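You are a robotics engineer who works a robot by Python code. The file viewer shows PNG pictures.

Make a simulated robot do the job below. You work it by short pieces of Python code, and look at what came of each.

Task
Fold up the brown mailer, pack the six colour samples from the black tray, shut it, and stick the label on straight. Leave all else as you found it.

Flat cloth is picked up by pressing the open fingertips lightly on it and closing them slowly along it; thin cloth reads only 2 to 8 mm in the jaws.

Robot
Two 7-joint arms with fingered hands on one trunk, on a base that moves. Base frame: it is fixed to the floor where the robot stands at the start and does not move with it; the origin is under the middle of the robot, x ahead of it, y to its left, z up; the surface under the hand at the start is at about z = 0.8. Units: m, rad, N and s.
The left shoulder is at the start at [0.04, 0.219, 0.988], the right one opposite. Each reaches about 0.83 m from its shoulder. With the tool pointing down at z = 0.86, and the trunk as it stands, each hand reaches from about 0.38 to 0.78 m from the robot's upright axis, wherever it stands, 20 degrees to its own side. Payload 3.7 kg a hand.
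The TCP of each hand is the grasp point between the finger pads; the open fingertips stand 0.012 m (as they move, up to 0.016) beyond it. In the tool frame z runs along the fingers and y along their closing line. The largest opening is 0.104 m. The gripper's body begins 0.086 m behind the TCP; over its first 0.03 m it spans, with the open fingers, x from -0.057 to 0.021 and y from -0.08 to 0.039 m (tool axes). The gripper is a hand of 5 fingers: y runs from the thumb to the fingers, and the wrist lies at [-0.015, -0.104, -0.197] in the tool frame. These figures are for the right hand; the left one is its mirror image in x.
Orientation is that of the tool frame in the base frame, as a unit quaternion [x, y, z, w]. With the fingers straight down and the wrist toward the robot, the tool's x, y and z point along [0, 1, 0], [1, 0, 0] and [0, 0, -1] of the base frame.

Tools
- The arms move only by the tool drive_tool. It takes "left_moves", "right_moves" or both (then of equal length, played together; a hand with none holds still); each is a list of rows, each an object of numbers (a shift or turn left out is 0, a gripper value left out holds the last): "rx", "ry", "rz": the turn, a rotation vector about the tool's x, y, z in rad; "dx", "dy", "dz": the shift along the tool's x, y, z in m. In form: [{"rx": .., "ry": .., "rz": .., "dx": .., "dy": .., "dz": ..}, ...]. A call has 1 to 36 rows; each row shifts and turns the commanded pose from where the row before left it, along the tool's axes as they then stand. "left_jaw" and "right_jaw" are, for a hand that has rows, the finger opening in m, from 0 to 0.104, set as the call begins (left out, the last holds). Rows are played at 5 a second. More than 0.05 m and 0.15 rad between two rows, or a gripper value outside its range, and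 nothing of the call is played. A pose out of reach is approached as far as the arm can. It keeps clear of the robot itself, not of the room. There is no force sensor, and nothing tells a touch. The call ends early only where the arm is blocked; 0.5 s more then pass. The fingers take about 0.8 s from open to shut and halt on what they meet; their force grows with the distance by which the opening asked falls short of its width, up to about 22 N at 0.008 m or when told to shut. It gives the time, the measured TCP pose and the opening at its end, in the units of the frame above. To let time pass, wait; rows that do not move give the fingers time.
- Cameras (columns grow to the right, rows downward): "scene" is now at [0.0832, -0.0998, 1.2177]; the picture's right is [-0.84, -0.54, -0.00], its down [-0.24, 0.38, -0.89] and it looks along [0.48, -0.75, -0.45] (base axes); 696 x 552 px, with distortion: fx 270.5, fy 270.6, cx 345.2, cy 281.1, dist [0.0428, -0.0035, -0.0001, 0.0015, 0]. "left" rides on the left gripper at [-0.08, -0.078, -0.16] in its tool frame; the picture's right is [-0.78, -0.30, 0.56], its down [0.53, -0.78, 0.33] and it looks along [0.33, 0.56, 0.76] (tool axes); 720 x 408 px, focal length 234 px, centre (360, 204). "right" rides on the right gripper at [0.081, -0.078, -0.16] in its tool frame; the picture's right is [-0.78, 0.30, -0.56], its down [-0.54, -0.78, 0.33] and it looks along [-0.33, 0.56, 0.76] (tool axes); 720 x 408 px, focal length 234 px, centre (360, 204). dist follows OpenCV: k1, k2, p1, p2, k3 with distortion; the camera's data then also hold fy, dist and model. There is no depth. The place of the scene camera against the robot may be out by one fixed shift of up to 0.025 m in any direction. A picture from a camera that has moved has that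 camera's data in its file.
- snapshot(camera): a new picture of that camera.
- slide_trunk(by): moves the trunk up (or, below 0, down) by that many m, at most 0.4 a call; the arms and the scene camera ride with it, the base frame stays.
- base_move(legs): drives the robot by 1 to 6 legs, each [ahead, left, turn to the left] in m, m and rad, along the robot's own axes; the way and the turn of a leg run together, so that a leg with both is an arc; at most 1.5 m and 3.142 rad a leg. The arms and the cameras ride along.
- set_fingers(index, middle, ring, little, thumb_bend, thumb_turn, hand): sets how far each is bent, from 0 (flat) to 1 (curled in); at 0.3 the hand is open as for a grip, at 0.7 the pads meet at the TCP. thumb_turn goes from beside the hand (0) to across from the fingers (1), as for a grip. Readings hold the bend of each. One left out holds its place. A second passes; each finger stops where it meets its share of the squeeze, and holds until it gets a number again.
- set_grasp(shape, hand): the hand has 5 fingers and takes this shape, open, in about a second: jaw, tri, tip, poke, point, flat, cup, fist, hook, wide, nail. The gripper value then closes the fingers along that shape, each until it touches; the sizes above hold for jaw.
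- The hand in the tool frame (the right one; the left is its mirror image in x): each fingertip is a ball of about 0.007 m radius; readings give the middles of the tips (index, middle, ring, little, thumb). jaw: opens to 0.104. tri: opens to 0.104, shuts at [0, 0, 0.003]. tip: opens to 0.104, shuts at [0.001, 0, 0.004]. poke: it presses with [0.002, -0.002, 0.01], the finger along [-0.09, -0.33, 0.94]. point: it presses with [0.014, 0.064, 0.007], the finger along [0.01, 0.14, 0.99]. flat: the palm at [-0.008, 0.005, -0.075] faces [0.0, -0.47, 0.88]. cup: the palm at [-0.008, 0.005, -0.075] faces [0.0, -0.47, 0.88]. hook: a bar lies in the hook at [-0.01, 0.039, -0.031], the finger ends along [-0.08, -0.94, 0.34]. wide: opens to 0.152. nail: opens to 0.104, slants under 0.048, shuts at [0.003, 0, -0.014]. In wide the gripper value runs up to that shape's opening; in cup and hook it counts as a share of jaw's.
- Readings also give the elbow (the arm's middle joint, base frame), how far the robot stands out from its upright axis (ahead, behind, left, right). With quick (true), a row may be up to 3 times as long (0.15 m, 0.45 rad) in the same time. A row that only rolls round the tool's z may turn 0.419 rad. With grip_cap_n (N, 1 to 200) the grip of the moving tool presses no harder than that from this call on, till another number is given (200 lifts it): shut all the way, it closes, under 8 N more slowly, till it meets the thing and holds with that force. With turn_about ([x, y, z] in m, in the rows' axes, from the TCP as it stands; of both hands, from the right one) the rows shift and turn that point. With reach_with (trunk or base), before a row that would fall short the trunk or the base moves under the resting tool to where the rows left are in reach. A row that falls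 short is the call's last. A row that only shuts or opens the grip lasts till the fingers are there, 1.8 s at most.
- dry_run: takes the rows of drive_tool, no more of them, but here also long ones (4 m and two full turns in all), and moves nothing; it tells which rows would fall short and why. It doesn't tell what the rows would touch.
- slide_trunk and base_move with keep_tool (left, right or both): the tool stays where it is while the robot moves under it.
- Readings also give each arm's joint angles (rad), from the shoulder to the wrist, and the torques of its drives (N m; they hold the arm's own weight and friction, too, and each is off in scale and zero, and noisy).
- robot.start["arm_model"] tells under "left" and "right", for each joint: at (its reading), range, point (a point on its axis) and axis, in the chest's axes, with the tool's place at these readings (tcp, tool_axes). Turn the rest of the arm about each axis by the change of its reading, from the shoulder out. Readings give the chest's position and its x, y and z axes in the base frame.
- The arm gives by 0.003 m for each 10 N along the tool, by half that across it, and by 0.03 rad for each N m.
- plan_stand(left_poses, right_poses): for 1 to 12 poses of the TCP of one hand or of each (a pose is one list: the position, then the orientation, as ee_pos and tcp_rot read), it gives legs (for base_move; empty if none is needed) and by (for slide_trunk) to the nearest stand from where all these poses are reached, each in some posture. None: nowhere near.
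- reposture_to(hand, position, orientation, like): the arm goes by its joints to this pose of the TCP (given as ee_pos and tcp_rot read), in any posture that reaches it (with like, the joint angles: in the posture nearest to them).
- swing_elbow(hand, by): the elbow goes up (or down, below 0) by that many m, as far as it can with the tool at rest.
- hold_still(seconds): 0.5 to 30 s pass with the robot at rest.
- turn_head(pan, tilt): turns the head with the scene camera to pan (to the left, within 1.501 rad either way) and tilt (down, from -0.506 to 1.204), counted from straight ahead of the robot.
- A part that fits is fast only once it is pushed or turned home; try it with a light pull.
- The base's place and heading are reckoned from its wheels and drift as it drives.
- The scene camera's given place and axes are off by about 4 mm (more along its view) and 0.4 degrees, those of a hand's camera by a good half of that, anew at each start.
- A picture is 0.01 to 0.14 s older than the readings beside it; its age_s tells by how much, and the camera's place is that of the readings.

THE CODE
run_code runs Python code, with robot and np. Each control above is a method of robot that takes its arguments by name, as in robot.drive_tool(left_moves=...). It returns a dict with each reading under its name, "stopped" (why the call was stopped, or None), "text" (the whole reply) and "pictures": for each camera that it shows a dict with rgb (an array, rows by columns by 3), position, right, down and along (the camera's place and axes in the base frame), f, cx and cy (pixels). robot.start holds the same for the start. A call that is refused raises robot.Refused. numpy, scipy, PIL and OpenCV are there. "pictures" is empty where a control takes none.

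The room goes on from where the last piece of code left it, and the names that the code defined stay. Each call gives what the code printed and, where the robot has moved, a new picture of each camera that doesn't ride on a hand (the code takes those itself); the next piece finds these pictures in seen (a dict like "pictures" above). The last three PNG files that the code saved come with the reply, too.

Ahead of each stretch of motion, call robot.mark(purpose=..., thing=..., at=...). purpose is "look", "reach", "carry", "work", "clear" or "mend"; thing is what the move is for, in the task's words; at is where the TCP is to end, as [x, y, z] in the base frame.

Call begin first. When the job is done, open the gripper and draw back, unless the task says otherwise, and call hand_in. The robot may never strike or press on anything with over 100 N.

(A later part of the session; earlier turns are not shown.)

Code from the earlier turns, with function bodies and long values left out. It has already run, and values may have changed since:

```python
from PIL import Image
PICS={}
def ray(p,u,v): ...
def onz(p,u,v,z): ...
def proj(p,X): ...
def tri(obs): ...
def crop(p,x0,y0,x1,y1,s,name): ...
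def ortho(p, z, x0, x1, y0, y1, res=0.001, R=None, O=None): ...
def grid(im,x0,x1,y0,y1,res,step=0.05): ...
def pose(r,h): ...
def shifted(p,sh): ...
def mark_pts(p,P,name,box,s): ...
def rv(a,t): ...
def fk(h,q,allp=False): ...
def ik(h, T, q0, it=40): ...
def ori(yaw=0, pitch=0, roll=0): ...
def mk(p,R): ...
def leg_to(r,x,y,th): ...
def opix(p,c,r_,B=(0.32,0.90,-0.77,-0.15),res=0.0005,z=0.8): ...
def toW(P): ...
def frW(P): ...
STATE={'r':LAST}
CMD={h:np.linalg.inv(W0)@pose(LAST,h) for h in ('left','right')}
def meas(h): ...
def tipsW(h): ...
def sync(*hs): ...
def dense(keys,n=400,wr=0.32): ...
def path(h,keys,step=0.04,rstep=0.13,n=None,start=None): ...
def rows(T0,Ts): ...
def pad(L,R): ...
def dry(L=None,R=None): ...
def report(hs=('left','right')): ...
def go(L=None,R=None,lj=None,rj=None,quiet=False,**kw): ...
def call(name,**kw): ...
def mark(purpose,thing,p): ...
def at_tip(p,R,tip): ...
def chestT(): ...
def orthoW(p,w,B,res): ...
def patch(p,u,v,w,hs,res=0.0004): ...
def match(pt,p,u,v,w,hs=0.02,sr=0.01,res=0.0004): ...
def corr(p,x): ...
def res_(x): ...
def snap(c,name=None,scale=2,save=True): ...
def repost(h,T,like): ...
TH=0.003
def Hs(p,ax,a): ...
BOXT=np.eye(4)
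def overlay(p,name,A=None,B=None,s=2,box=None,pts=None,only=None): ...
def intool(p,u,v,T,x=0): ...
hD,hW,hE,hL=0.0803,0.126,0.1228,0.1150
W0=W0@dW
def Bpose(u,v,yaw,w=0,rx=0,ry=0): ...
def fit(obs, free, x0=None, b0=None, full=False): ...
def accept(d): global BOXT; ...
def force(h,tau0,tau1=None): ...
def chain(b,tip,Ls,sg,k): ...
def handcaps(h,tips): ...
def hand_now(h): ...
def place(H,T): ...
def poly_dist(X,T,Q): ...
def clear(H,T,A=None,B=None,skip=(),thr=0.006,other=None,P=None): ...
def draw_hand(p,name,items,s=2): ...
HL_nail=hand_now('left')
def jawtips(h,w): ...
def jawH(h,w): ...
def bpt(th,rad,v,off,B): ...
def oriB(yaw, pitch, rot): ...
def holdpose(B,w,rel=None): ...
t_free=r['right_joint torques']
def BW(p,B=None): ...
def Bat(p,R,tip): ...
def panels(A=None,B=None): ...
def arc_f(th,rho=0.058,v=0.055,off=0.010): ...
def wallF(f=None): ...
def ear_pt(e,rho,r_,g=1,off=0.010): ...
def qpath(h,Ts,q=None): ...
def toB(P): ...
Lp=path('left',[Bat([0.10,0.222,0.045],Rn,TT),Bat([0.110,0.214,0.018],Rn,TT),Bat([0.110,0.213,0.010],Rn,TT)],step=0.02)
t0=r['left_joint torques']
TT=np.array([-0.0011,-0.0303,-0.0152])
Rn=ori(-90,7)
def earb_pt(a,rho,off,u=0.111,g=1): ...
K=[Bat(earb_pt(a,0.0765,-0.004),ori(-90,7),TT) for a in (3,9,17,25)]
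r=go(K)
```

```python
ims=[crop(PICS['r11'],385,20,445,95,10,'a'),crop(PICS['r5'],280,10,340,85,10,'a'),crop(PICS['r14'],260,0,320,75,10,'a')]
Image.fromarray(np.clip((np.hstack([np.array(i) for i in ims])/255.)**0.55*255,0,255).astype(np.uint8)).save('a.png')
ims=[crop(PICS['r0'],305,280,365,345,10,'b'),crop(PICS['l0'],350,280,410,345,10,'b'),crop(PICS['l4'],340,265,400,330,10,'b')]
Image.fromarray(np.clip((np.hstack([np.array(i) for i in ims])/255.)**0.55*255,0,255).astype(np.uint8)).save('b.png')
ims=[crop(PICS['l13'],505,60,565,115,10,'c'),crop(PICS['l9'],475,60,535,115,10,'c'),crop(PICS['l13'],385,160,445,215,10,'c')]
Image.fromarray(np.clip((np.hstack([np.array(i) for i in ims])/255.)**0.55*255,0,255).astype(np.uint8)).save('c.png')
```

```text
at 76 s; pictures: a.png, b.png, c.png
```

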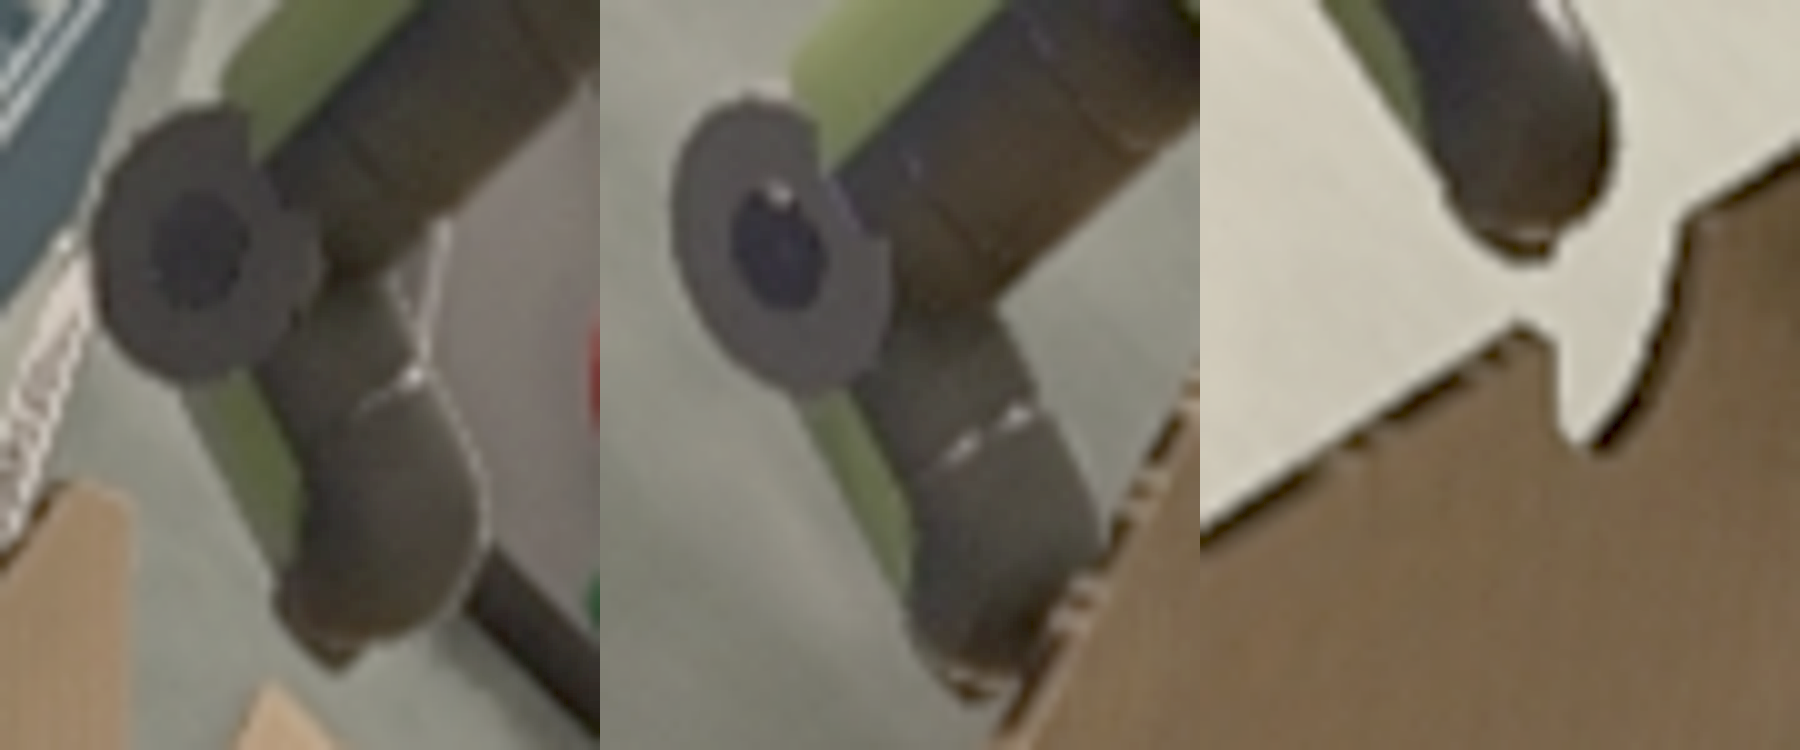

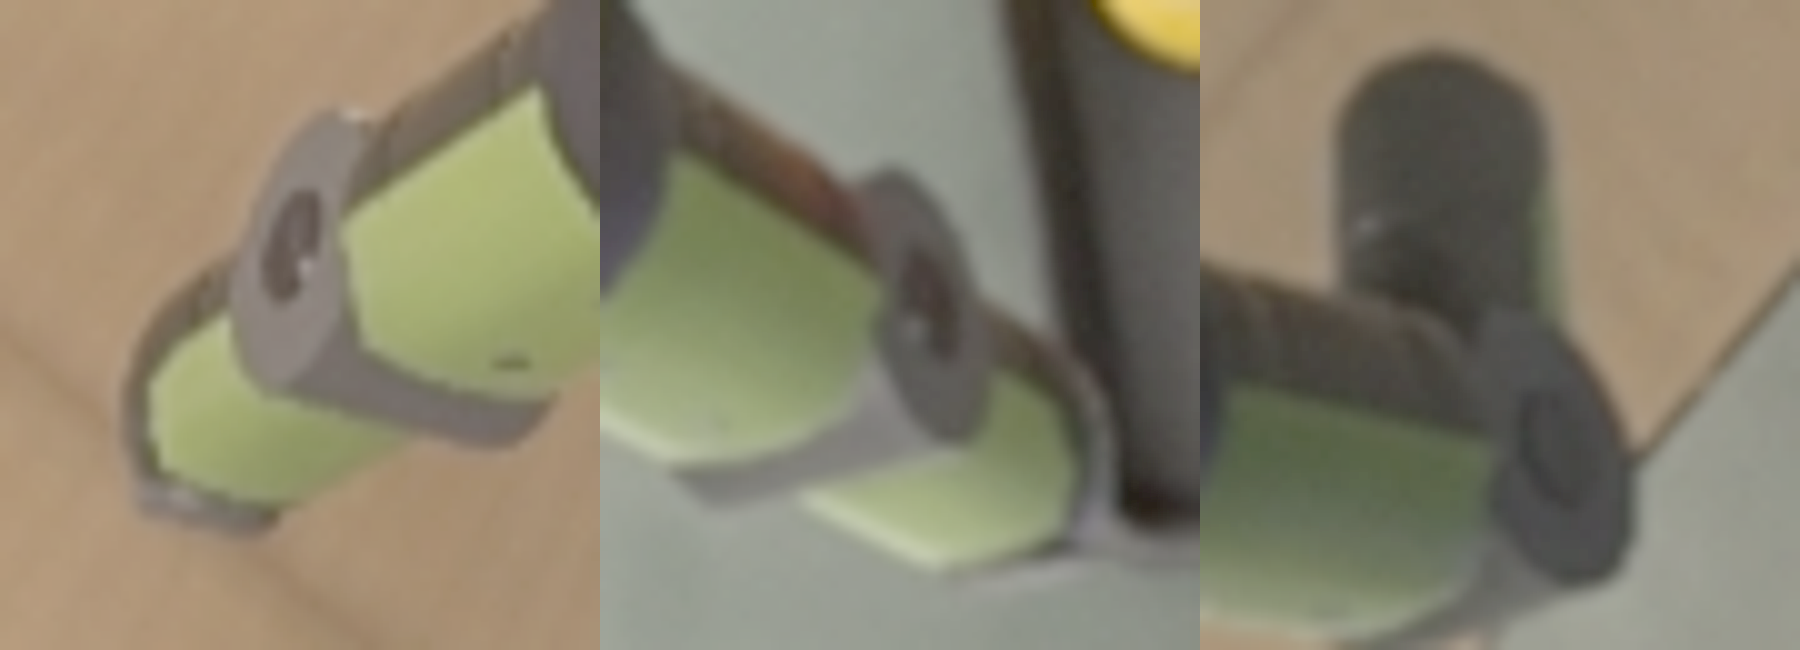

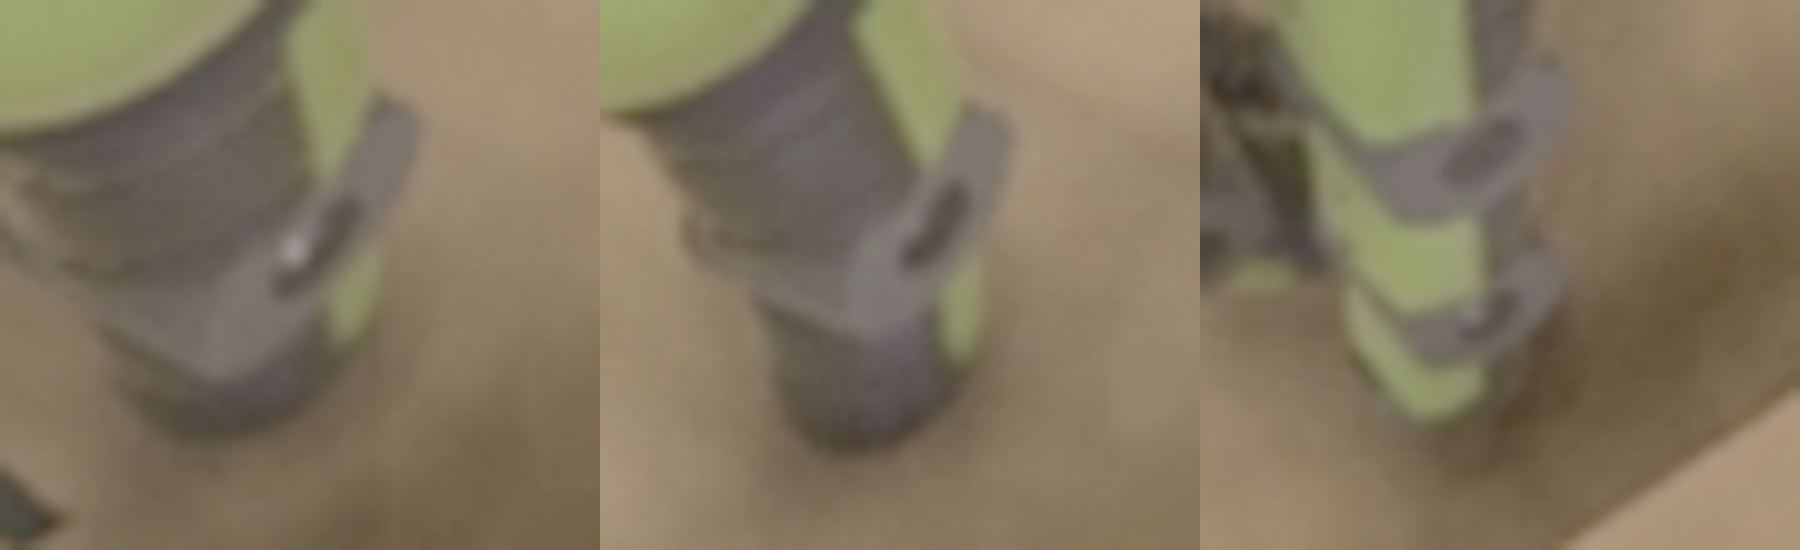

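```python
from scipy.ndimage import map_coordinates
def edgepos(p,a,b,n=25,half=4):
    g=p['rgb'].astype(float);g=g[...,0]-g[...,1]*0.9
    a=np.array(a,float);b=np.array(b,float);d=(b-a)/np.linalg.norm(b-a);nn=np.array([d[1],-d[0]]);s=np.linspace(-half,half,81)
    pr=np.mean([map_coordinates(g,[(a+(b-a)*t)[1]+s*nn[1],(a+(b-a)*t)[0]+s*nn[0]],order=1) for t in np.linspace(0,1,n)],0)
    m=(pr[:8].mean()+pr[-8:].mean())/2;i=np.where(np.diff(np.sign(pr-m)))[0][0];return round(s[i]+0.1*(m-pr[i])/(pr[i+1]-pr[i]),2)
for n in ['r17','r18','r19','r20']:
    p=PICS[n];print(n,'ear a',edgepos(p,(438,123.5),(442,127.5)),'ear b',edgepos(p,(452,138),(455,141)),'flap',edgepos(p,(426,80),(436,91)),'flap back',edgepos(p,(438,96),(434.5,116)))
print(proj(PICS['r19'],frW(BW([0.11,0.196,0.001])))-proj(PICS['r19'],frW(BW([0.11,0.196,0.0]))),proj(PICS['r19'],frW(BW([0.11,0.195,0.0])))-proj(PICS['r19'],frW(BW([0.11,0.196,0.0]))))
```

```text
r17 ear a 1.51 ear b 1.39 flap 1.97 flap back 0.8
r18 ear a -0.22 ear b -0.01 flap 0.28 flap back -0.76
r19 ear a 0.05 ear b -0.02 flap 0.53 flap back -0.59
r20 ear a 0.09 ear b -0.11 flap 0.24 flap back -0.23
[[ 0.5087 -0.3395]] [[-0.0647  0.3434]]
at 76 s; pictures: none, as the robot has not moved
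```

```python
IT=np.array([0.0,0.0590,0.0025])
CMD['left'][:3,3]+=[0,0,0.0022]   # steady height offset of this arm
Ri=ori(-90,0)
Lp=path('left',[Bat([0.111,0.20,0.04],Ri,IT),Bat([0.111,0.214,0.02],Ri,IT),Bat([0.111,0.213,0.0048],Ri,IT)],step=0.02)
mark('mend','back-left ear, second way under it',Lp[-1][:3,3])
Lp=[CMD['left']@mk([0,0,-0.006],np.eye(3))]+Lp
r=go(Lp,lj=0.104);t0=r['left_joint torques'];print(r['left_fingertips'])
def tipB(h,i):return (tipsW(h)[i]-BOXT[:3,3])@BOXT[:3,:3]
print(tipB('left',0),tipB('left',4))
r=go([Bat([0.111,0.206,0.0048],Ri,IT),Bat([0.111,0.200,0.0048],Ri,IT)]);print(force('left',t0),r['left_fingertips'][0],tipB('left',0))
snap('right','r21',save=False);snap('left','l21',save=False)
crop(PICS['l21'],300,140,420,260,8,'a');crop(PICS['r21'],400,60,520,180,8,'b')
```

```text
left pos [0.1275 0.247  0.008 ] err mm [-0.7 -2.   0.7] rot 0.006 w 0.0987 q [ 1.22  0.81 -1.32  1.12  2.   -1.3  -1.41] elb [-0.12  0.45  0.24]
   tips [[120.0, 190.6, 5.9], [136.4, 249.7, 54.4], [152.8, 250.0, 63.0], [165.5, 250.3, 70.7], [136.0, 305.6, 6.7]]
[[0.0007, 0.0569, 0.0024], [0.0086, -0.0037, -0.0464], [0.0248, -0.0063, -0.055], [0.0373, -0.0084, -0.0626], [0.0, -0.0592, 0.001]]
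[0.1114 0.213  0.0059] [0.1105 0.3291 0.0067]
left pos [0.1251 0.2363 0.0078] err mm [-1.2  0.1  0.5] rot 0.005 w 0.0986 q [ 1.21  0.8  -1.32  1.15  1.99 -1.28 -1.38] elb [-0.11  0.45  0.24]
   tips [[117.7, 179.9, 5.6], [134.1, 238.9, 54.2], [150.4, 239.2, 62.8], [163.1, 239.5, 70.5], [134.4, 296.0, 6.2]]
[ 0.0766 -0.2121 -0.6746] [0.0007, 0.0569, 0.0024] [0.1106 0.2021 0.0056]
at 80 s; pictures: scene, a.png, b.png
```

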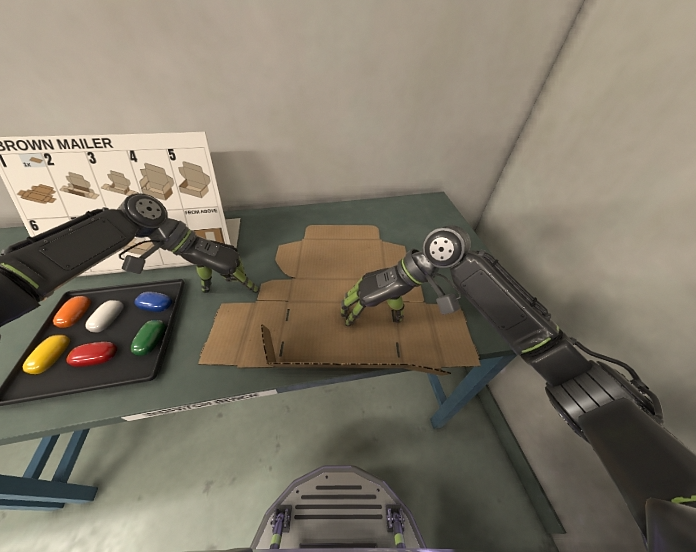

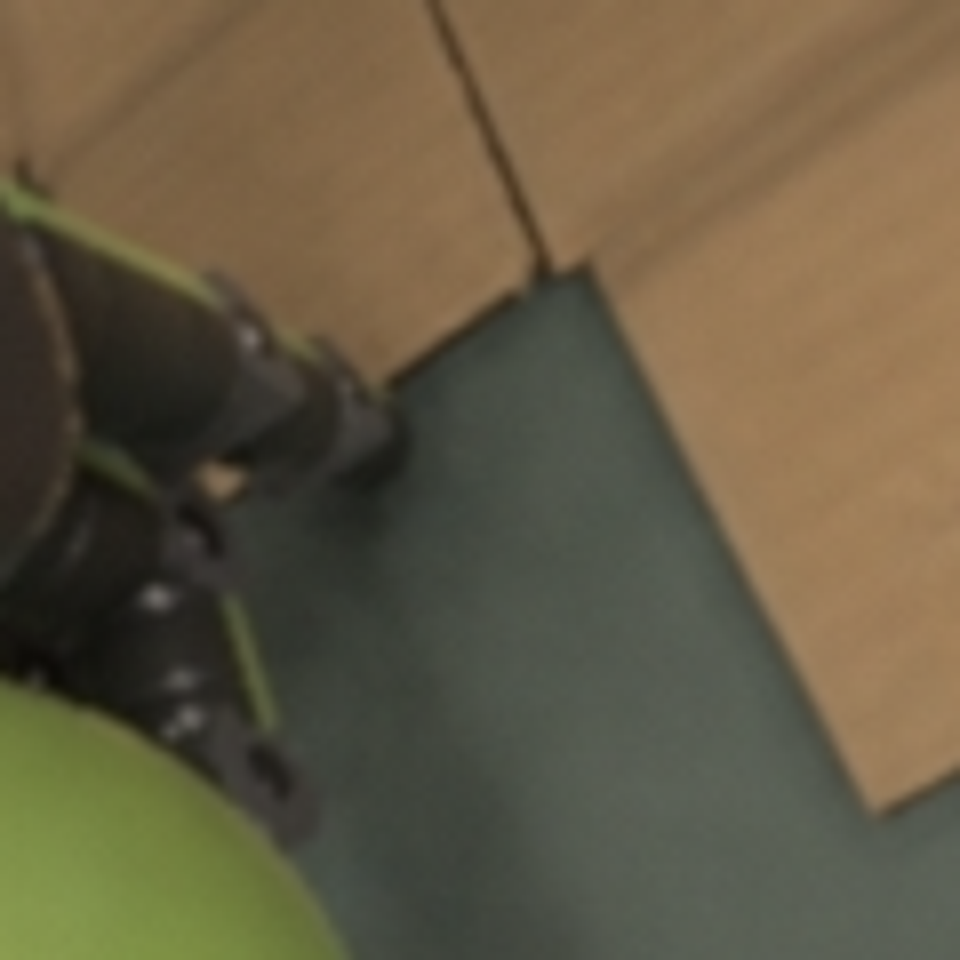

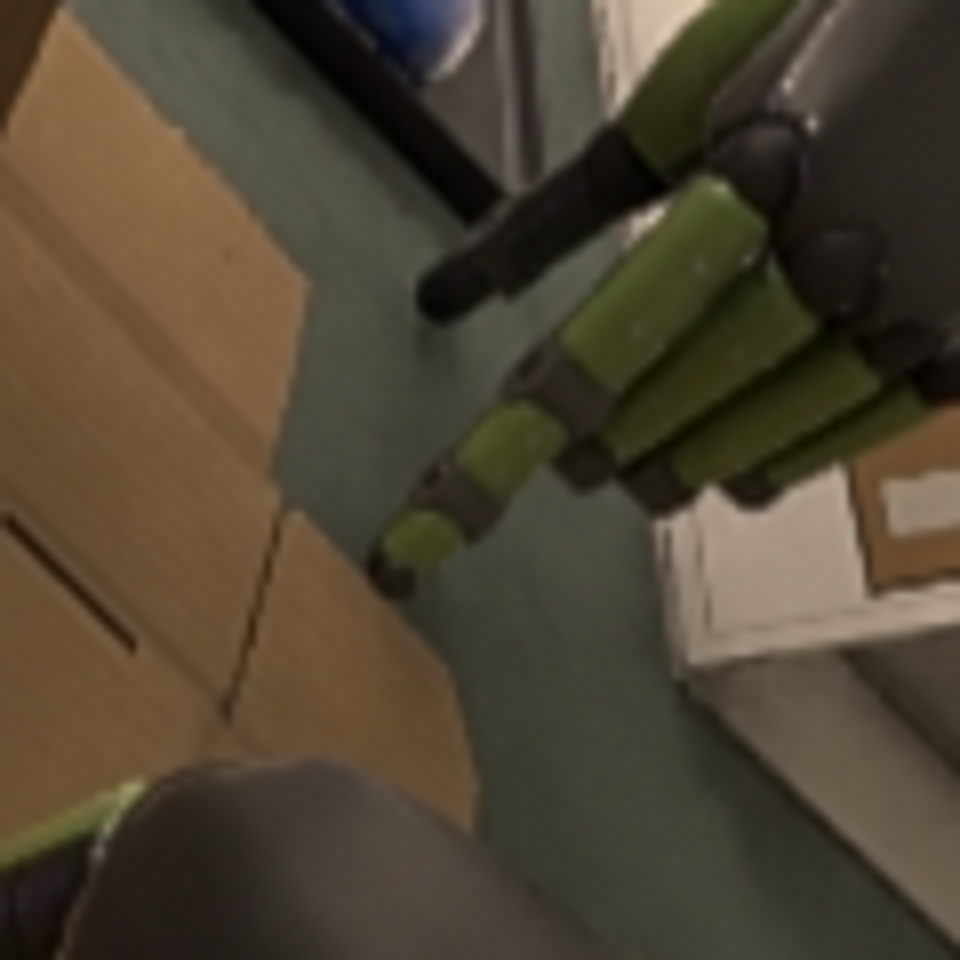

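```python
l21=PICS['l21']
for nm,u,v in [('edge',390,385),('edge',450,340),('edge',515,295),('edge',230,497),('flap corner',875,815),('slit',430,0)]:
    print(nm,toB(onz(l21,300+u/8-.5,140+v/8-.5,W0[2,3]+0.001)))
report();print(force('right',t_free))
r21=PICS['r21']
print(toB(onz(r21,400+300/8-.5,60+515/8-.5,W0[2,3]+0.001)),toB(onz(PICS['r20'],400+262/7-.5,40+585/7-.5,W0[2,3]+0.001)))
```

```text
edge [0.1078 0.1901 0.001 ]
edge [0.0981 0.19   0.001 ]
edge [0.088  0.1904 0.001 ]
edge [0.1349 0.1893 0.001 ]
flap corner [0.075  0.2698 0.001 ]
slit [0.0827 0.1388 0.001 ]
left pos [0.1251 0.2363 0.0078] err mm [-1.2  0.1  0.5] rot 0.005 w 0.0986 q [ 1.21  0.8  -1.32  1.15  1.99 -1.28 -1.38] elb [-0.11  0.45  0.24]
   tips [[117.7, 179.9, 5.6], [134.1, 238.9, 54.2], [150.4, 239.2, 62.8], [163.1, 239.5, 70.5], [134.4, 296.0, 6.2]]
right pos [-0.0097 -0.0845  0.011 ] err mm [ 4.9 -0.8  9. ] rot 0.024 w 0.0928 q [ 0.72  0.5  -0.7   1.69  1.35 -1.48 -0.83] elb [-0.25 -0.33  0.12]
   tips [[-10.7, -28.9, 8.3], [6.8, -28.9, 9.2], [23.9, -30.3, 12.0], [38.4, -34.1, 30.6], [-15.0, -138.0, 7.2]]
[ 0.1723  1.7183 -6.0893]
[0.0847 0.1952 0.001 ] [0.085  0.1951 0.001 ]
at 80 s; pictures: none, as the robot has not moved
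```

```python
for n,pts in [('l18',[(535,403),(240,572),(570,397)]),('l19',[(590,478),(265,648),(620,475)]),('l20',[(715,597),(475,713),(762,602)])]:
    print(n,[toB(onz(PICS[n],300+u/6-.5,180+v/6-.5,W0[2,3]+0.001)).round(4).tolist() for u,v in pts],toB(PICS[n]['position']))
print(toB(l21['position']),STATE['r']['robot x, y, heading'],chestT())
snap('right','r21b',save=False);snap('left','l21b',save=False);snap('scene','s21',save=False)
overlay(PICS['l21b'],'a');overlay(PICS['r21b'],'b');overlay(PICS['s21'],'c',s=4,box=(170,190,490,400))
```

```text
l18 [[0.0851, 0.1944, 0.001], [0.1328, 0.1942, 0.001], [0.0807, 0.196, 0.001]] [0.0274 0.271  0.1454]
l19 [[0.0856, 0.1943, 0.001], [0.1355, 0.1934, 0.001], [0.0821, 0.1958, 0.001]] [0.0298 0.2637 0.1441]
l20 [[0.0861, 0.1905, 0.001], [0.1245, 0.1903, 0.001], [0.0806, 0.1937, 0.001]] [0.0288 0.2542 0.1767]
[0.028  0.3353 0.1657] [-0.028, -0.3972, -0.396] [[ 0.9894  0.1449  0.0019 -0.4358]
 [-0.1449  0.9894  0.0004  0.0591]
 [-0.0018 -0.0006  1.      0.3192]
 [ 0.      0.      0.      1.    ]]
at 82 s; pictures: a.png, b.png, c.png
```

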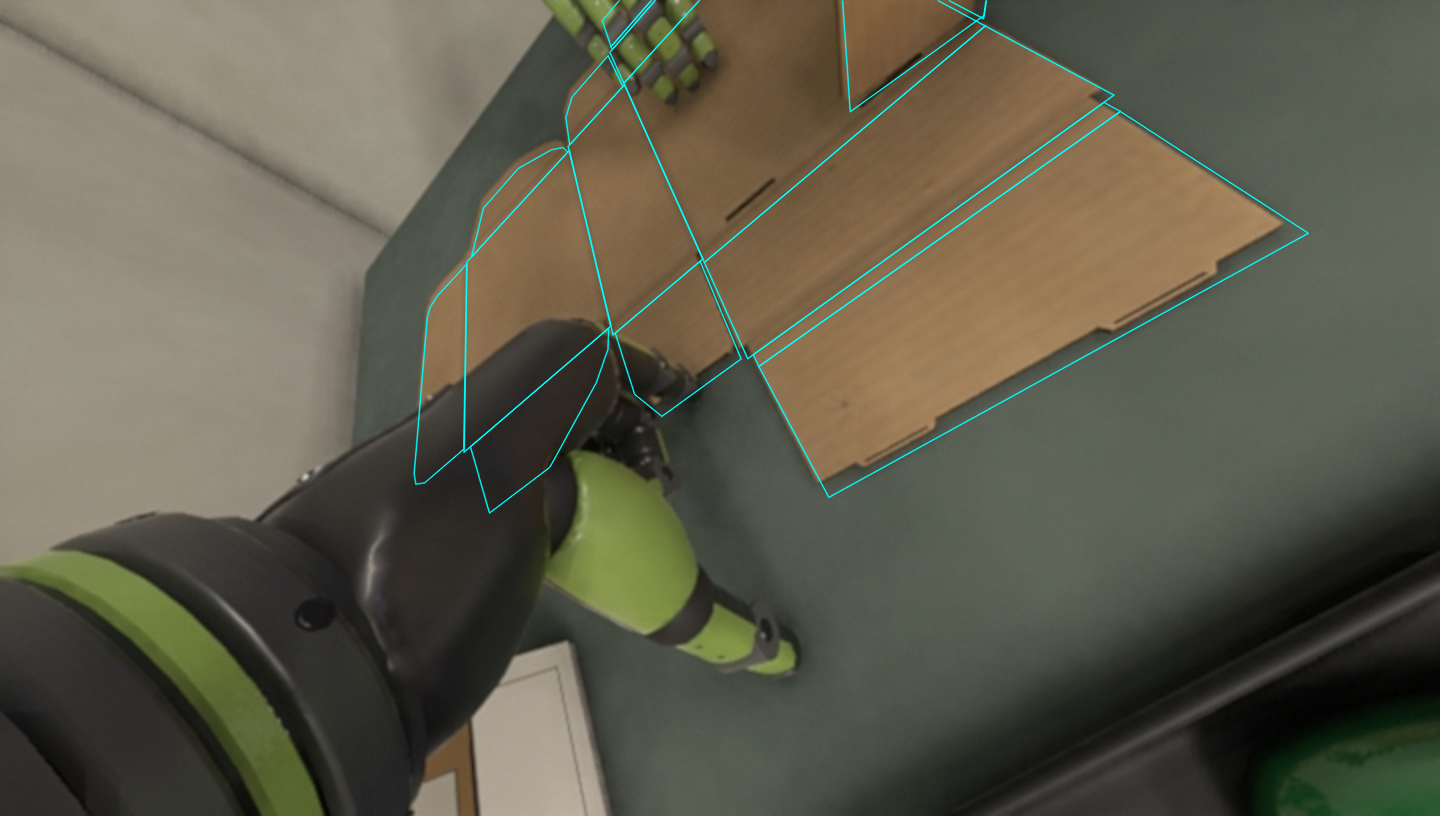

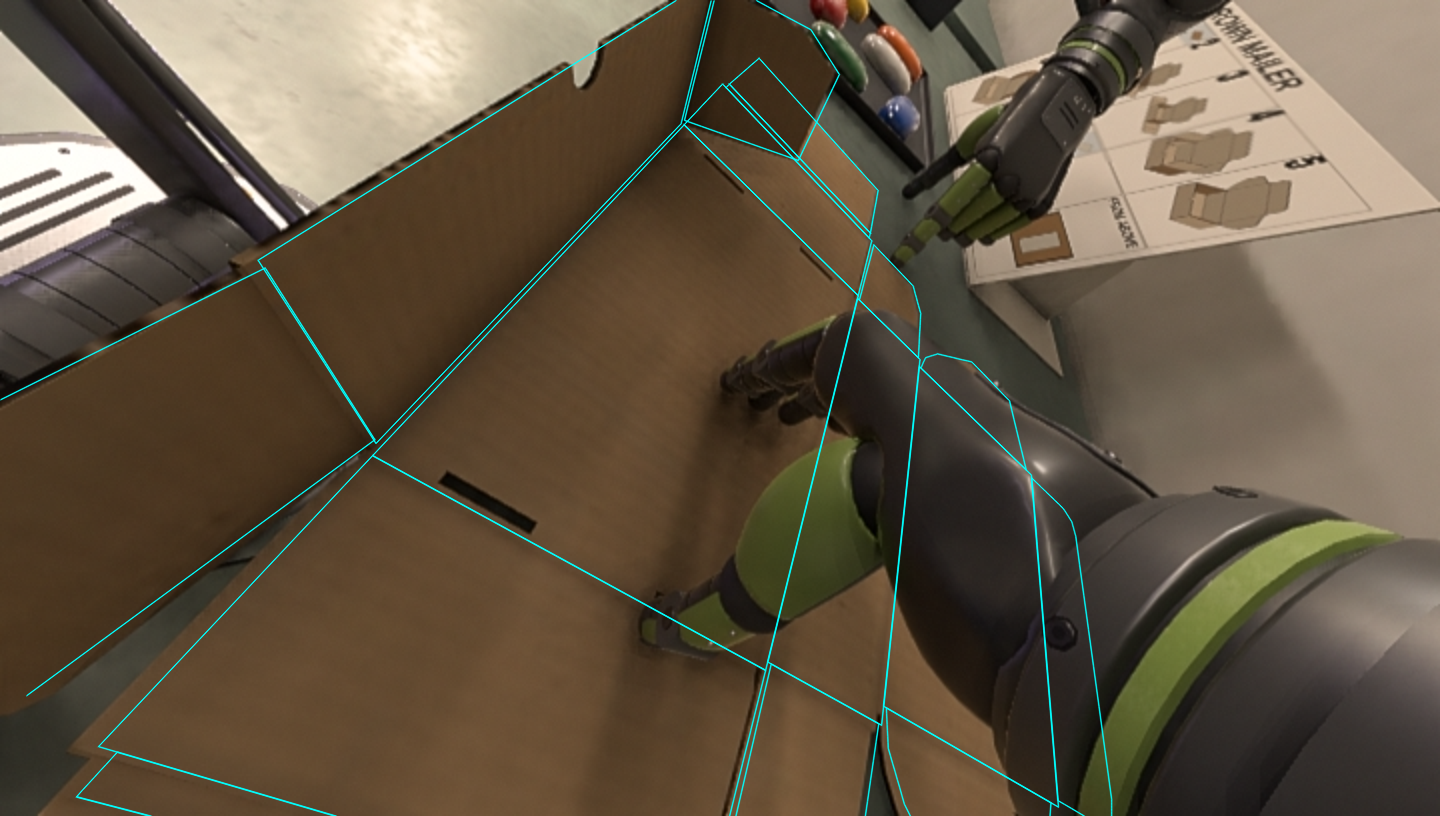

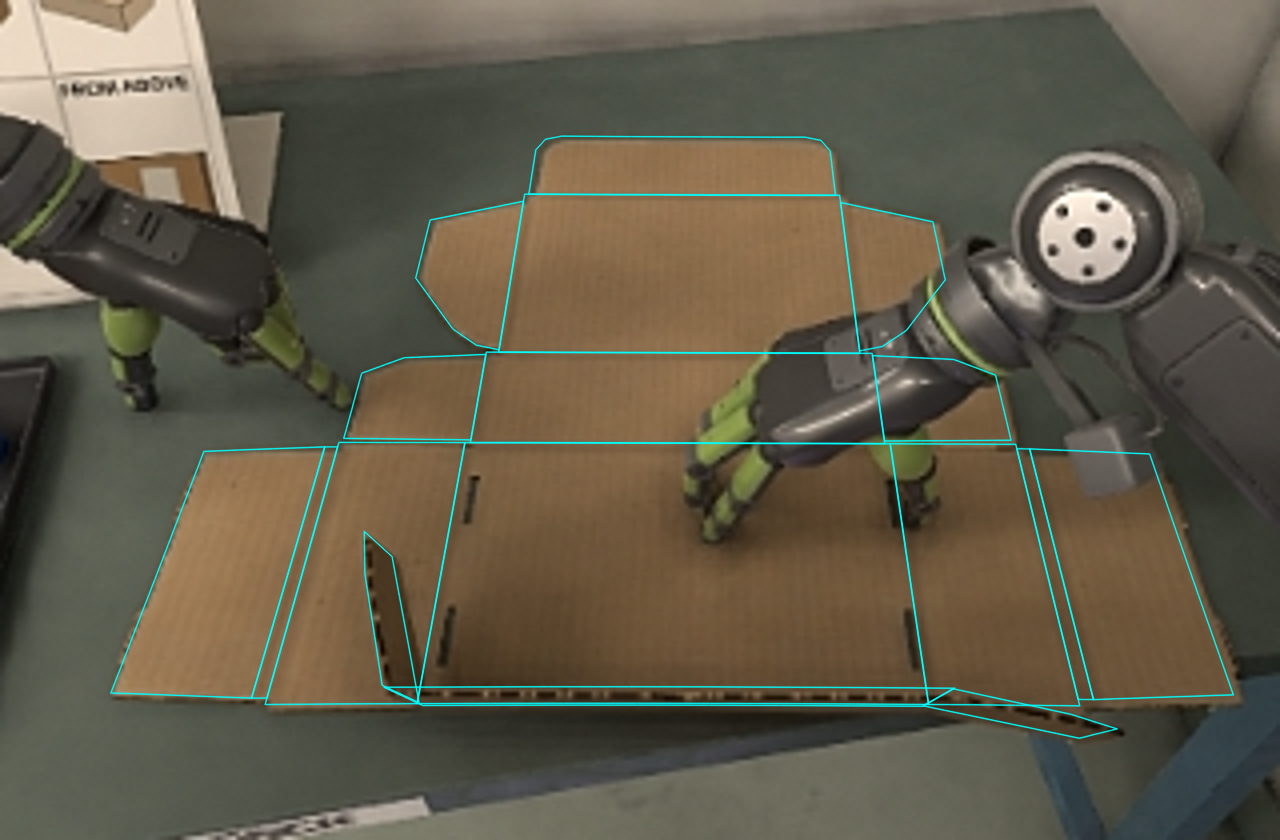

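```python
accept(dict(u=-0.0215,v=-0.0075))
p0=tipB('left',0);print(p0)
base=np.linalg.inv(BOXT)@CMD['left'];c0=base[:3,3]+base[:3,:3]@IT;print(c0)
K=[Bat(c0+[0,dv,dw],ori(-90,pt),IT) for dv,dw,pt in [(-0.0025,0.0005,0),(-0.0045,0.005,1),(-0.0075,0.013,3),(-0.012,0.023,5),(-0.019,0.031,6)]]
mark('work','lift the back-left ear',K[-1][:3,3])
r=go(K);print(force('left',t0),r['left_fingertips'][0],tipB('left',0))
snap('right','r22',save=False);snap('left','l22',save=False)
crop(PICS['l22'],280,120,440,280,6,'a');crop(PICS['r22'],400,60,520,180,8,'b')
```

```text
[0.1105 0.2056 0.0056]
[0.1109 0.2035 0.0048]
left pos [0.1241 0.2162 0.0307] err mm [ 0.5 -1.1 -1.4] rot 0.005 w 0.0962 q [ 1.21  0.8  -1.26  1.16  2.06 -1.3  -1.38] elb [-0.12  0.45  0.24]
   tips [[116.7, 159.9, 34.4], [133.8, 223.6, 76.4], [150.3, 224.8, 84.7], [163.1, 225.9, 92.1], [132.2, 273.7, 23.8]]
[-0.1415 -0.4129  0.4483] [0.0007, 0.0569, 0.0024] [0.1125 0.1857 0.0344]
at 84 s; pictures: scene, a.png, b.png
```

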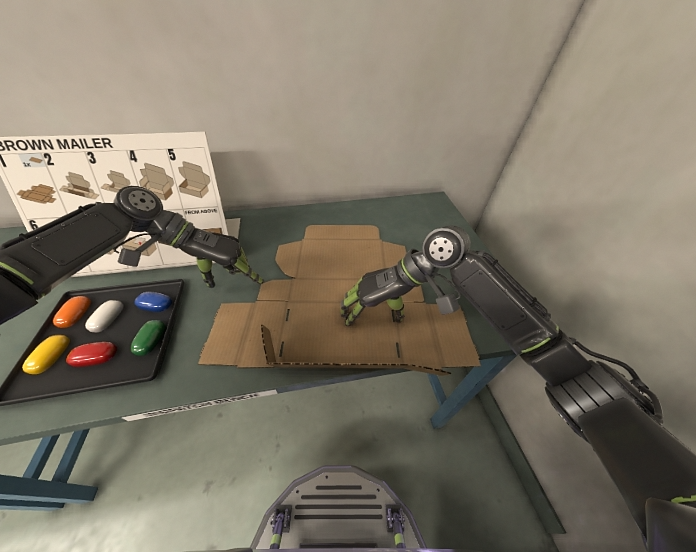

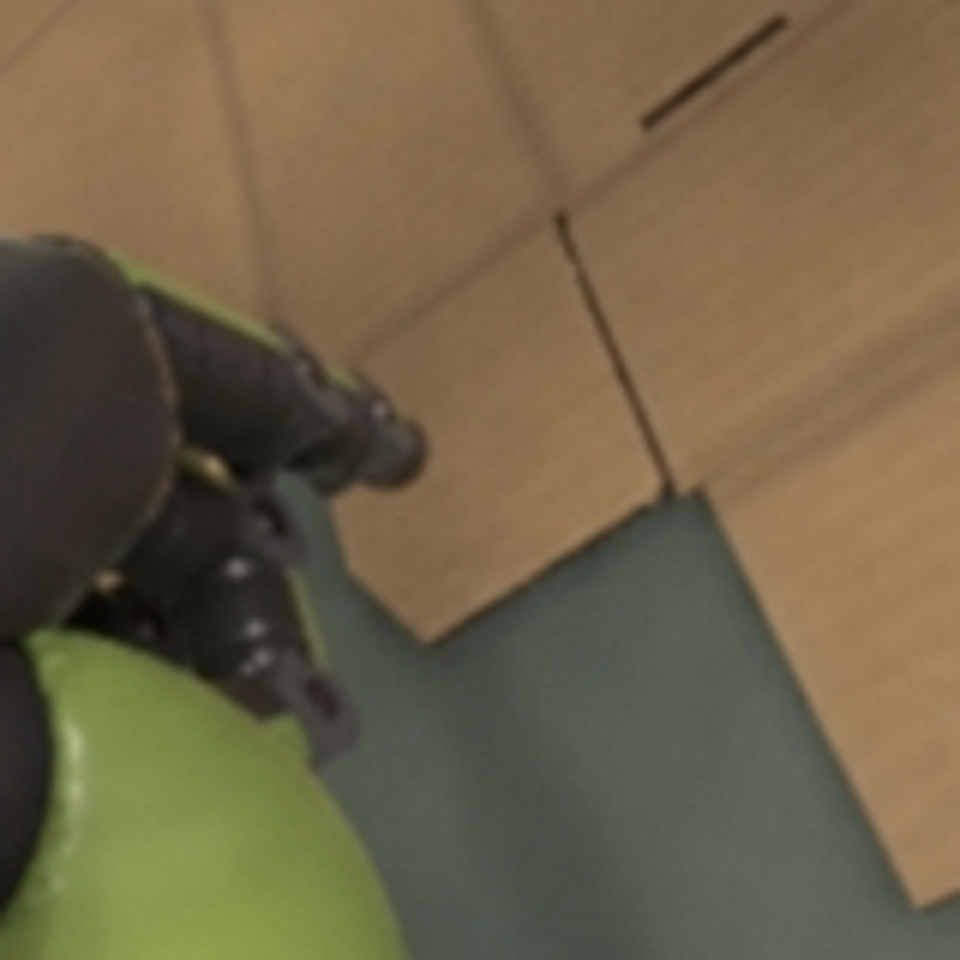

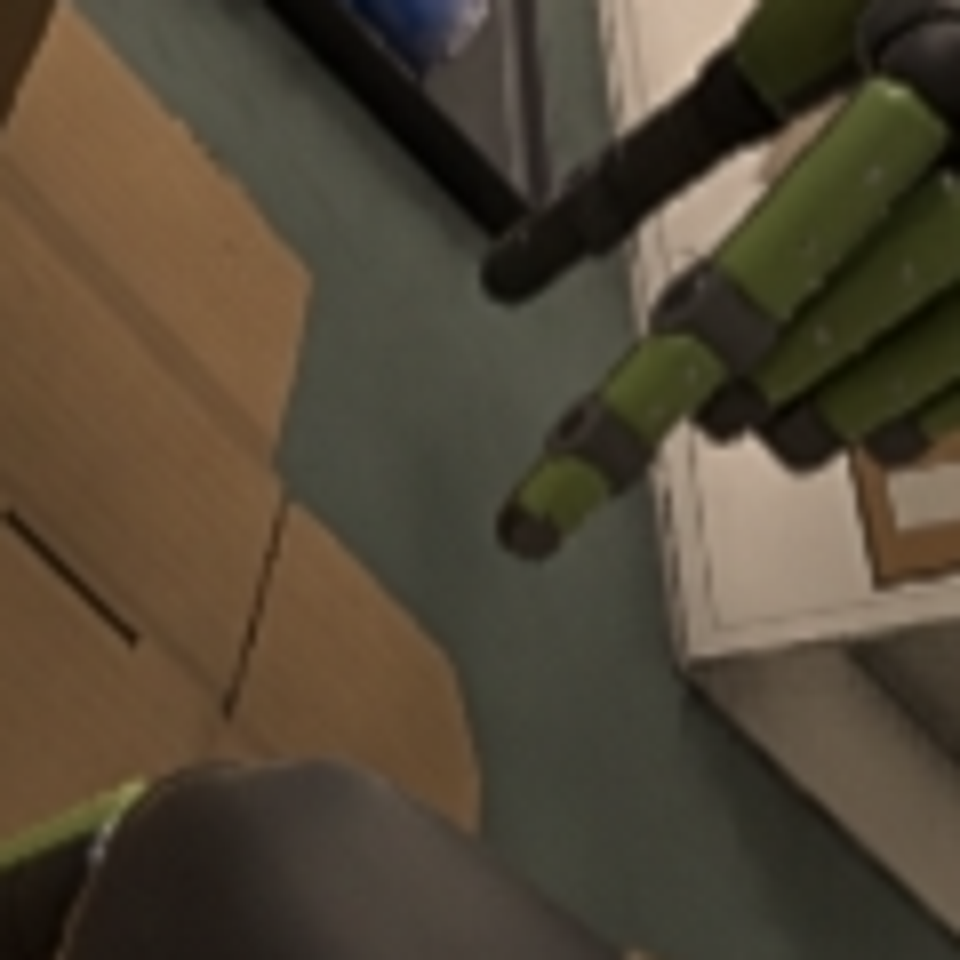

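```python
def wall_pt(f,rad,v,off=0.0):  # point by the front wall, off>0 outside of its middle plane
    t=np.radians(f);o=off+TH/2;return np.array([-hD-rad*np.cos(t)-o*np.sin(t),v,TH-0.002+rad*np.sin(t)-o*np.cos(t)])
HR40=jawH('right',0.04)
for pit in (6,12):
    Tp=BOXT@mk(wall_pt(73,0.044,0.018),ori(0,pit))
    up=lambda T,d:T@mk([0,0,-d],np.eye(3))
    T0=CMD['right'].copy();T0[2,3]=0.03
    Rp_=path('right',[T0,BOXT@mk([0.0,-0.05,0.085],ori(60)),up(Tp,0.06),Tp])
    print(pit,len(Rp_),[clear(HR40,T,thr=0.004) for T in Rp_[1:]]);qpath('right',Rp_);dry(R=Rp_)
```

```text
6 15 [{}, {}, {}, {}, {}, {}, {}, {}, {}, {}, {}, {}, {}, {}]
0 [ 0.77  0.51 -0.69  1.74  1.37 -1.54 -0.74] 0.0 [-0.24 -0.33  0.13]
3 [ 0.76  0.52 -0.67  1.97  1.16 -1.51 -0.22] 0.0 [-0.25 -0.34  0.13]
6 [ 0.74  0.47 -0.72  2.18  0.84 -1.61  0.3 ] 0.0 [-0.24 -0.32  0.12]
9 [ 0.72  0.32 -0.88  2.36  0.45 -1.89  0.76] 0.0 [-0.23 -0.28  0.1 ]
12 [ 1.43  0.23 -1.6   2.39  0.74 -1.96  1.93] 0.0 [-0.13 -0.26  0.27]
14 [ 1.33  0.19 -1.78  2.31  0.57 -1.93  2.03] 0.0 [-0.13 -0.25  0.24]
every row is in reach
right fingertips at the last pose, as now bent (base frame): [[0.333, -0.53, 0.855], [0.329, -0.547, 0.855], [0.322, -0.563, 0.859], [0.313, -0.575, 0.876], [0.231, -0.493, 0.845]]
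12 15 [{}, {}, {}, {}, {}, {}, {}, {}, {}, {}, {}, {}, {}, {}]
0 [ 0.77  0.51 -0.69  1.74  1.37 -1.54 -0.74] 0.0 [-0.24 -0.33  0.13]
3 [ 0.76  0.52 -0.67  1.98  1.15 -1.51 -0.21] 0.0 [-0.25 -0.34  0.13]
6 [ 0.73  0.47 -0.73  2.2   0.82 -1.6   0.31] 0.0 [-0.25 -0.32  0.11]
9 [ 0.69  0.32 -0.9   2.4   0.37 -1.88  0.77] 0.0 [-0.24 -0.28  0.09]
12 [ 1.5   0.17 -1.73  2.43  0.69 -1.99  2.07] 0.0 [-0.12 -0.24  0.3 ]
14 [ 1.46  0.1  -1.94  2.33  0.56 -1.93  2.23] 0.0 [-0.12 -0.22  0.28]
every row is in reach
right fingertips at the last pose, as now bent (base frame): [[0.333, -0.53, 0.861], [0.329, -0.547, 0.862], [0.321, -0.562, 0.865], [0.31, -0.574, 0.882], [0.232, -0.493, 0.839]]
at 87 s; pictures: scene
```

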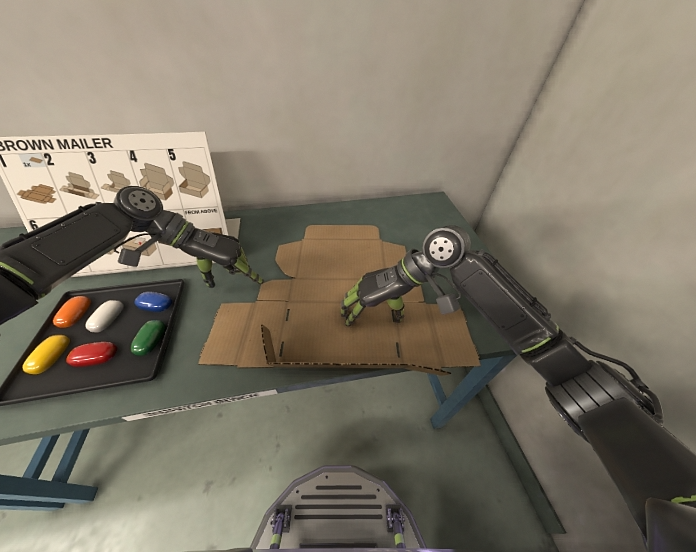

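```python
Tp=BOXT@mk(wall_pt(73,0.044,0.018),ori(0,10,12))
T0=CMD['right'].copy();T0[2,3]=0.03
Rp_=path('right',[T0,BOXT@mk([0.0,-0.05,0.085],ori(60,0,4)),Tp@mk([0,0.004,-0.06],np.eye(3)),Tp])
Rn=ori(-90,18)
Lp=path('left',[Bat([0.111,0.26,0.035],ori(-90,10),TT),Bat([0.111,0.222,0.0135],Rn,TT)],n=8)
print([clear(HR40,T,thr=0.004) for T in Rp_[1:]],clear(HL_nail,Lp[-1],thr=0.008))
r=dry(Lp,Rp_)
if 'every row' in r['text']:
    mark('reach','front wall, to tip the blank',Tp[:3,3])
    r=go(Lp,Rp_,lj=0.045,rj=0.04)
    snap('right','r23',save=False);snap('left','l23',save=False)
    overlay(PICS['r23'],'r23');overlay(PICS['l23'],'l23')
```

```text
[{}, {}, {}, {}, {}, {}, {}, {}, {}, {}, {}, {}, {}, {}, {}] {'t1-table': 7, 't2-table': 7}
right hand would fall short: row 13, 14 (row 13: joint 4 at its end (1 is at the shoulder); short by 0.007 m and 0.052 rad; another posture of the arm reaches the last pose; with reach_with the robot looks for a place from which the rows are in reach)
left fingertips at the last pose, as now bent (base frame): [[0.511, -0.484, 0.825], [0.547, -0.42, 0.853], [0.564, -0.421, 0.86], [0.576, -0.422, 0.866], [0.553, -0.382, 0.79]]
right fingertips at the last pose, as now bent (base frame): [[0.332, -0.531, 0.86], [0.328, -0.547, 0.857], [0.321, -0.564, 0.857], [0.309, -0.579, 0.87], [0.233, -0.491, 0.841]]
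at 89 s; pictures: scene
```

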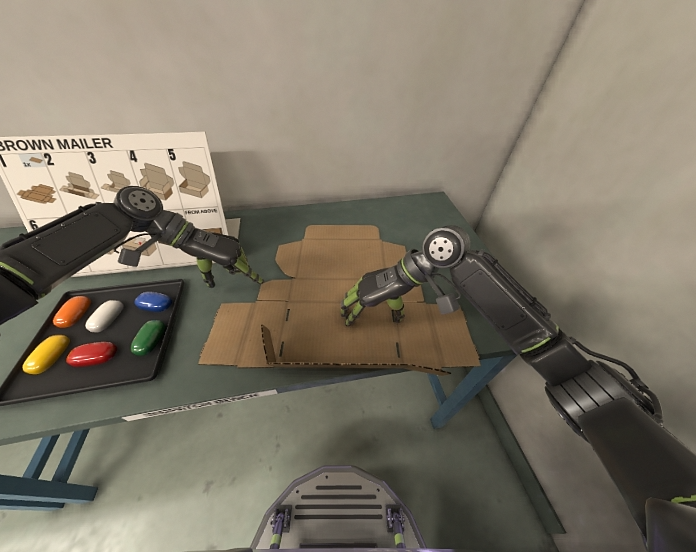

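```python
def rock(T,a,g=1,B=None,dz=0):
    B=BOXT if B is None else B
    return mk([0,0,dz],np.eye(3))@B@Hs([0,-g*hW,-0.001],[g,0,0],a)@np.linalg.inv(B)@T
for pit,ro,v in ((6,0,0.025),(8,-6,0.025)):
    Tp=BOXT@mk(wall_pt(73,0.044,v),ori(0,pit,ro))
    Rp_=path('right',[T0,BOXT@mk([0.0,-0.05,0.085],ori(60,0,0)),Tp@mk([0,0.004,-0.055],np.eye(3)),Tp])
    q=qpath('right',Rp_+[rock(Tp,4),rock(Tp,8)]);dry(R=Rp_+[rock(Tp,4),rock(Tp,8),rock(Tp,11)])
```

```text
0 [ 0.77  0.51 -0.69  1.74  1.37 -1.54 -0.75] 0.0 [-0.24 -0.33  0.13]
3 [ 0.76  0.52 -0.67  1.97  1.16 -1.51 -0.22] 0.0 [-0.25 -0.34  0.13]
6 [ 0.73  0.47 -0.72  2.18  0.83 -1.6   0.3 ] 0.0 [-0.24 -0.32  0.12]
9 [ 0.72  0.31 -0.88  2.34  0.44 -1.88  0.75] 0.0 [-0.23 -0.27  0.1 ]
12 [ 1.38  0.23 -1.58  2.36  0.7  -1.96  1.88] 0.0 [-0.13 -0.26  0.26]
15 [ 1.33  0.23 -1.74  2.35  0.55 -1.91  2.04] 0.0 [-0.14 -0.26  0.24]
16 [ 1.33  0.29 -1.72  2.4   0.53 -1.87  2.06] 0.0 [-0.14 -0.27  0.24]
every row is in reach
right fingertips at the last pose, as now bent (base frame): [[0.331, -0.534, 0.885], [0.326, -0.551, 0.881], [0.32, -0.567, 0.882], [0.309, -0.582, 0.896], [0.227, -0.495, 0.873]]
0 [ 0.77  0.51 -0.69  1.74  1.37 -1.54 -0.75] 0.0 [-0.24 -0.33  0.13]
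3 [ 0.76  0.52 -0.67  1.97  1.16 -1.51 -0.22] 0.0 [-0.25 -0.34  0.13]
6 [ 0.74  0.46 -0.73  2.18  0.82 -1.61  0.3 ] 0.0 [-0.24 -0.32  0.12]
9 [ 0.74  0.29 -0.93  2.34  0.4  -1.91  0.75] 0.0 [-0.23 -0.27  0.1 ]
12 [ 1.51  0.13 -1.69  2.31  0.79 -1.96  1.96] 0.0 [-0.12 -0.23  0.3 ]
15 [ 1.46  0.12 -1.85  2.3   0.67 -1.92  2.14] 0.0 [-0.12 -0.22  0.28]
16 [ 1.47  0.18 -1.83  2.36  0.65 -1.89  2.16] 0.0 [-0.12 -0.24  0.28]
every row is in reach
right fingertips at the last pose, as now bent (base frame): [[0.331, -0.535, 0.886], [0.326, -0.551, 0.884], [0.32, -0.567, 0.886], [0.309, -0.581, 0.902], [0.227, -0.496, 0.871]]
at 91 s; pictures: scene
```

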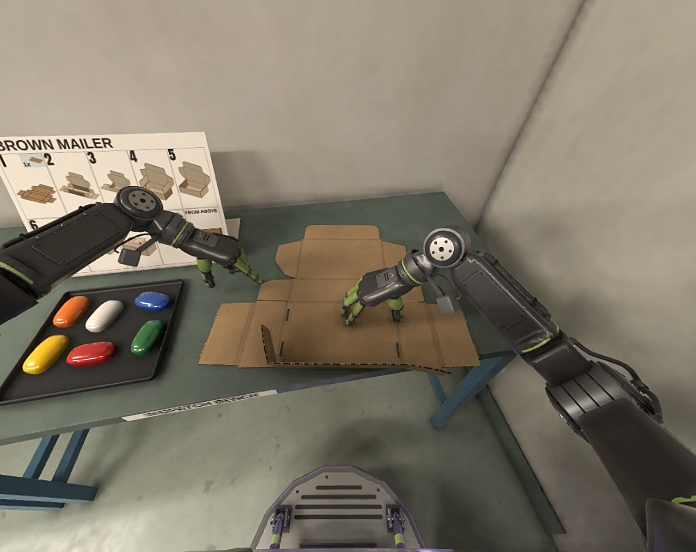

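```python
Tp=BOXT@mk(wall_pt(73,0.044,0.025),ori(0,7,0))
Rp_=path('right',[T0,BOXT@mk([0.0,-0.05,0.085],ori(60,0,0)),Tp@mk([0,0.004,-0.055],np.eye(3)),Tp])
mark('reach','front wall, to tip the blank',Tp[:3,3])
r=go(Lp,Rp_,lj=0.045,rj=0.04)
snap('right','r23',save=False);snap('left','l23',save=False)
overlay(PICS['r23'],'r23');overlay(PICS['l23'],'l23')
```

```text
left pos [0.116  0.1642 0.0063] err mm [-0.7  1.5 -2.1] rot 0.004 w 0.0448 q [ 1.1   0.73 -1.22  1.09  2.22 -1.23 -1.5 ] elb [-0.11  0.43  0.21]
   tips [[111.4, 141.4, 28.8], [127.0, 180.7, 49.3], [143.7, 183.5, 56.7], [156.0, 185.2, 62.8], [119.4, 197.8, 10.7]]
right pos [-0.1066  0.0285  0.0487] err mm [ 4.9 -2.4  6.1] rot 0.017 w 0.0395 q [ 1.43  0.16 -1.82  2.32  0.62 -1.9   2.11] elb [-0.13 -0.24  0.27]
   tips [[-79.8, 30.4, 48.2], [-81.3, 13.4, 48.8], [-83.6, -2.1, 50.9], [-86.1, -16.9, 63.3], [-133.9, 32.1, 42.0]]
at 95 s; pictures: scene, r23.png, l23.png
```

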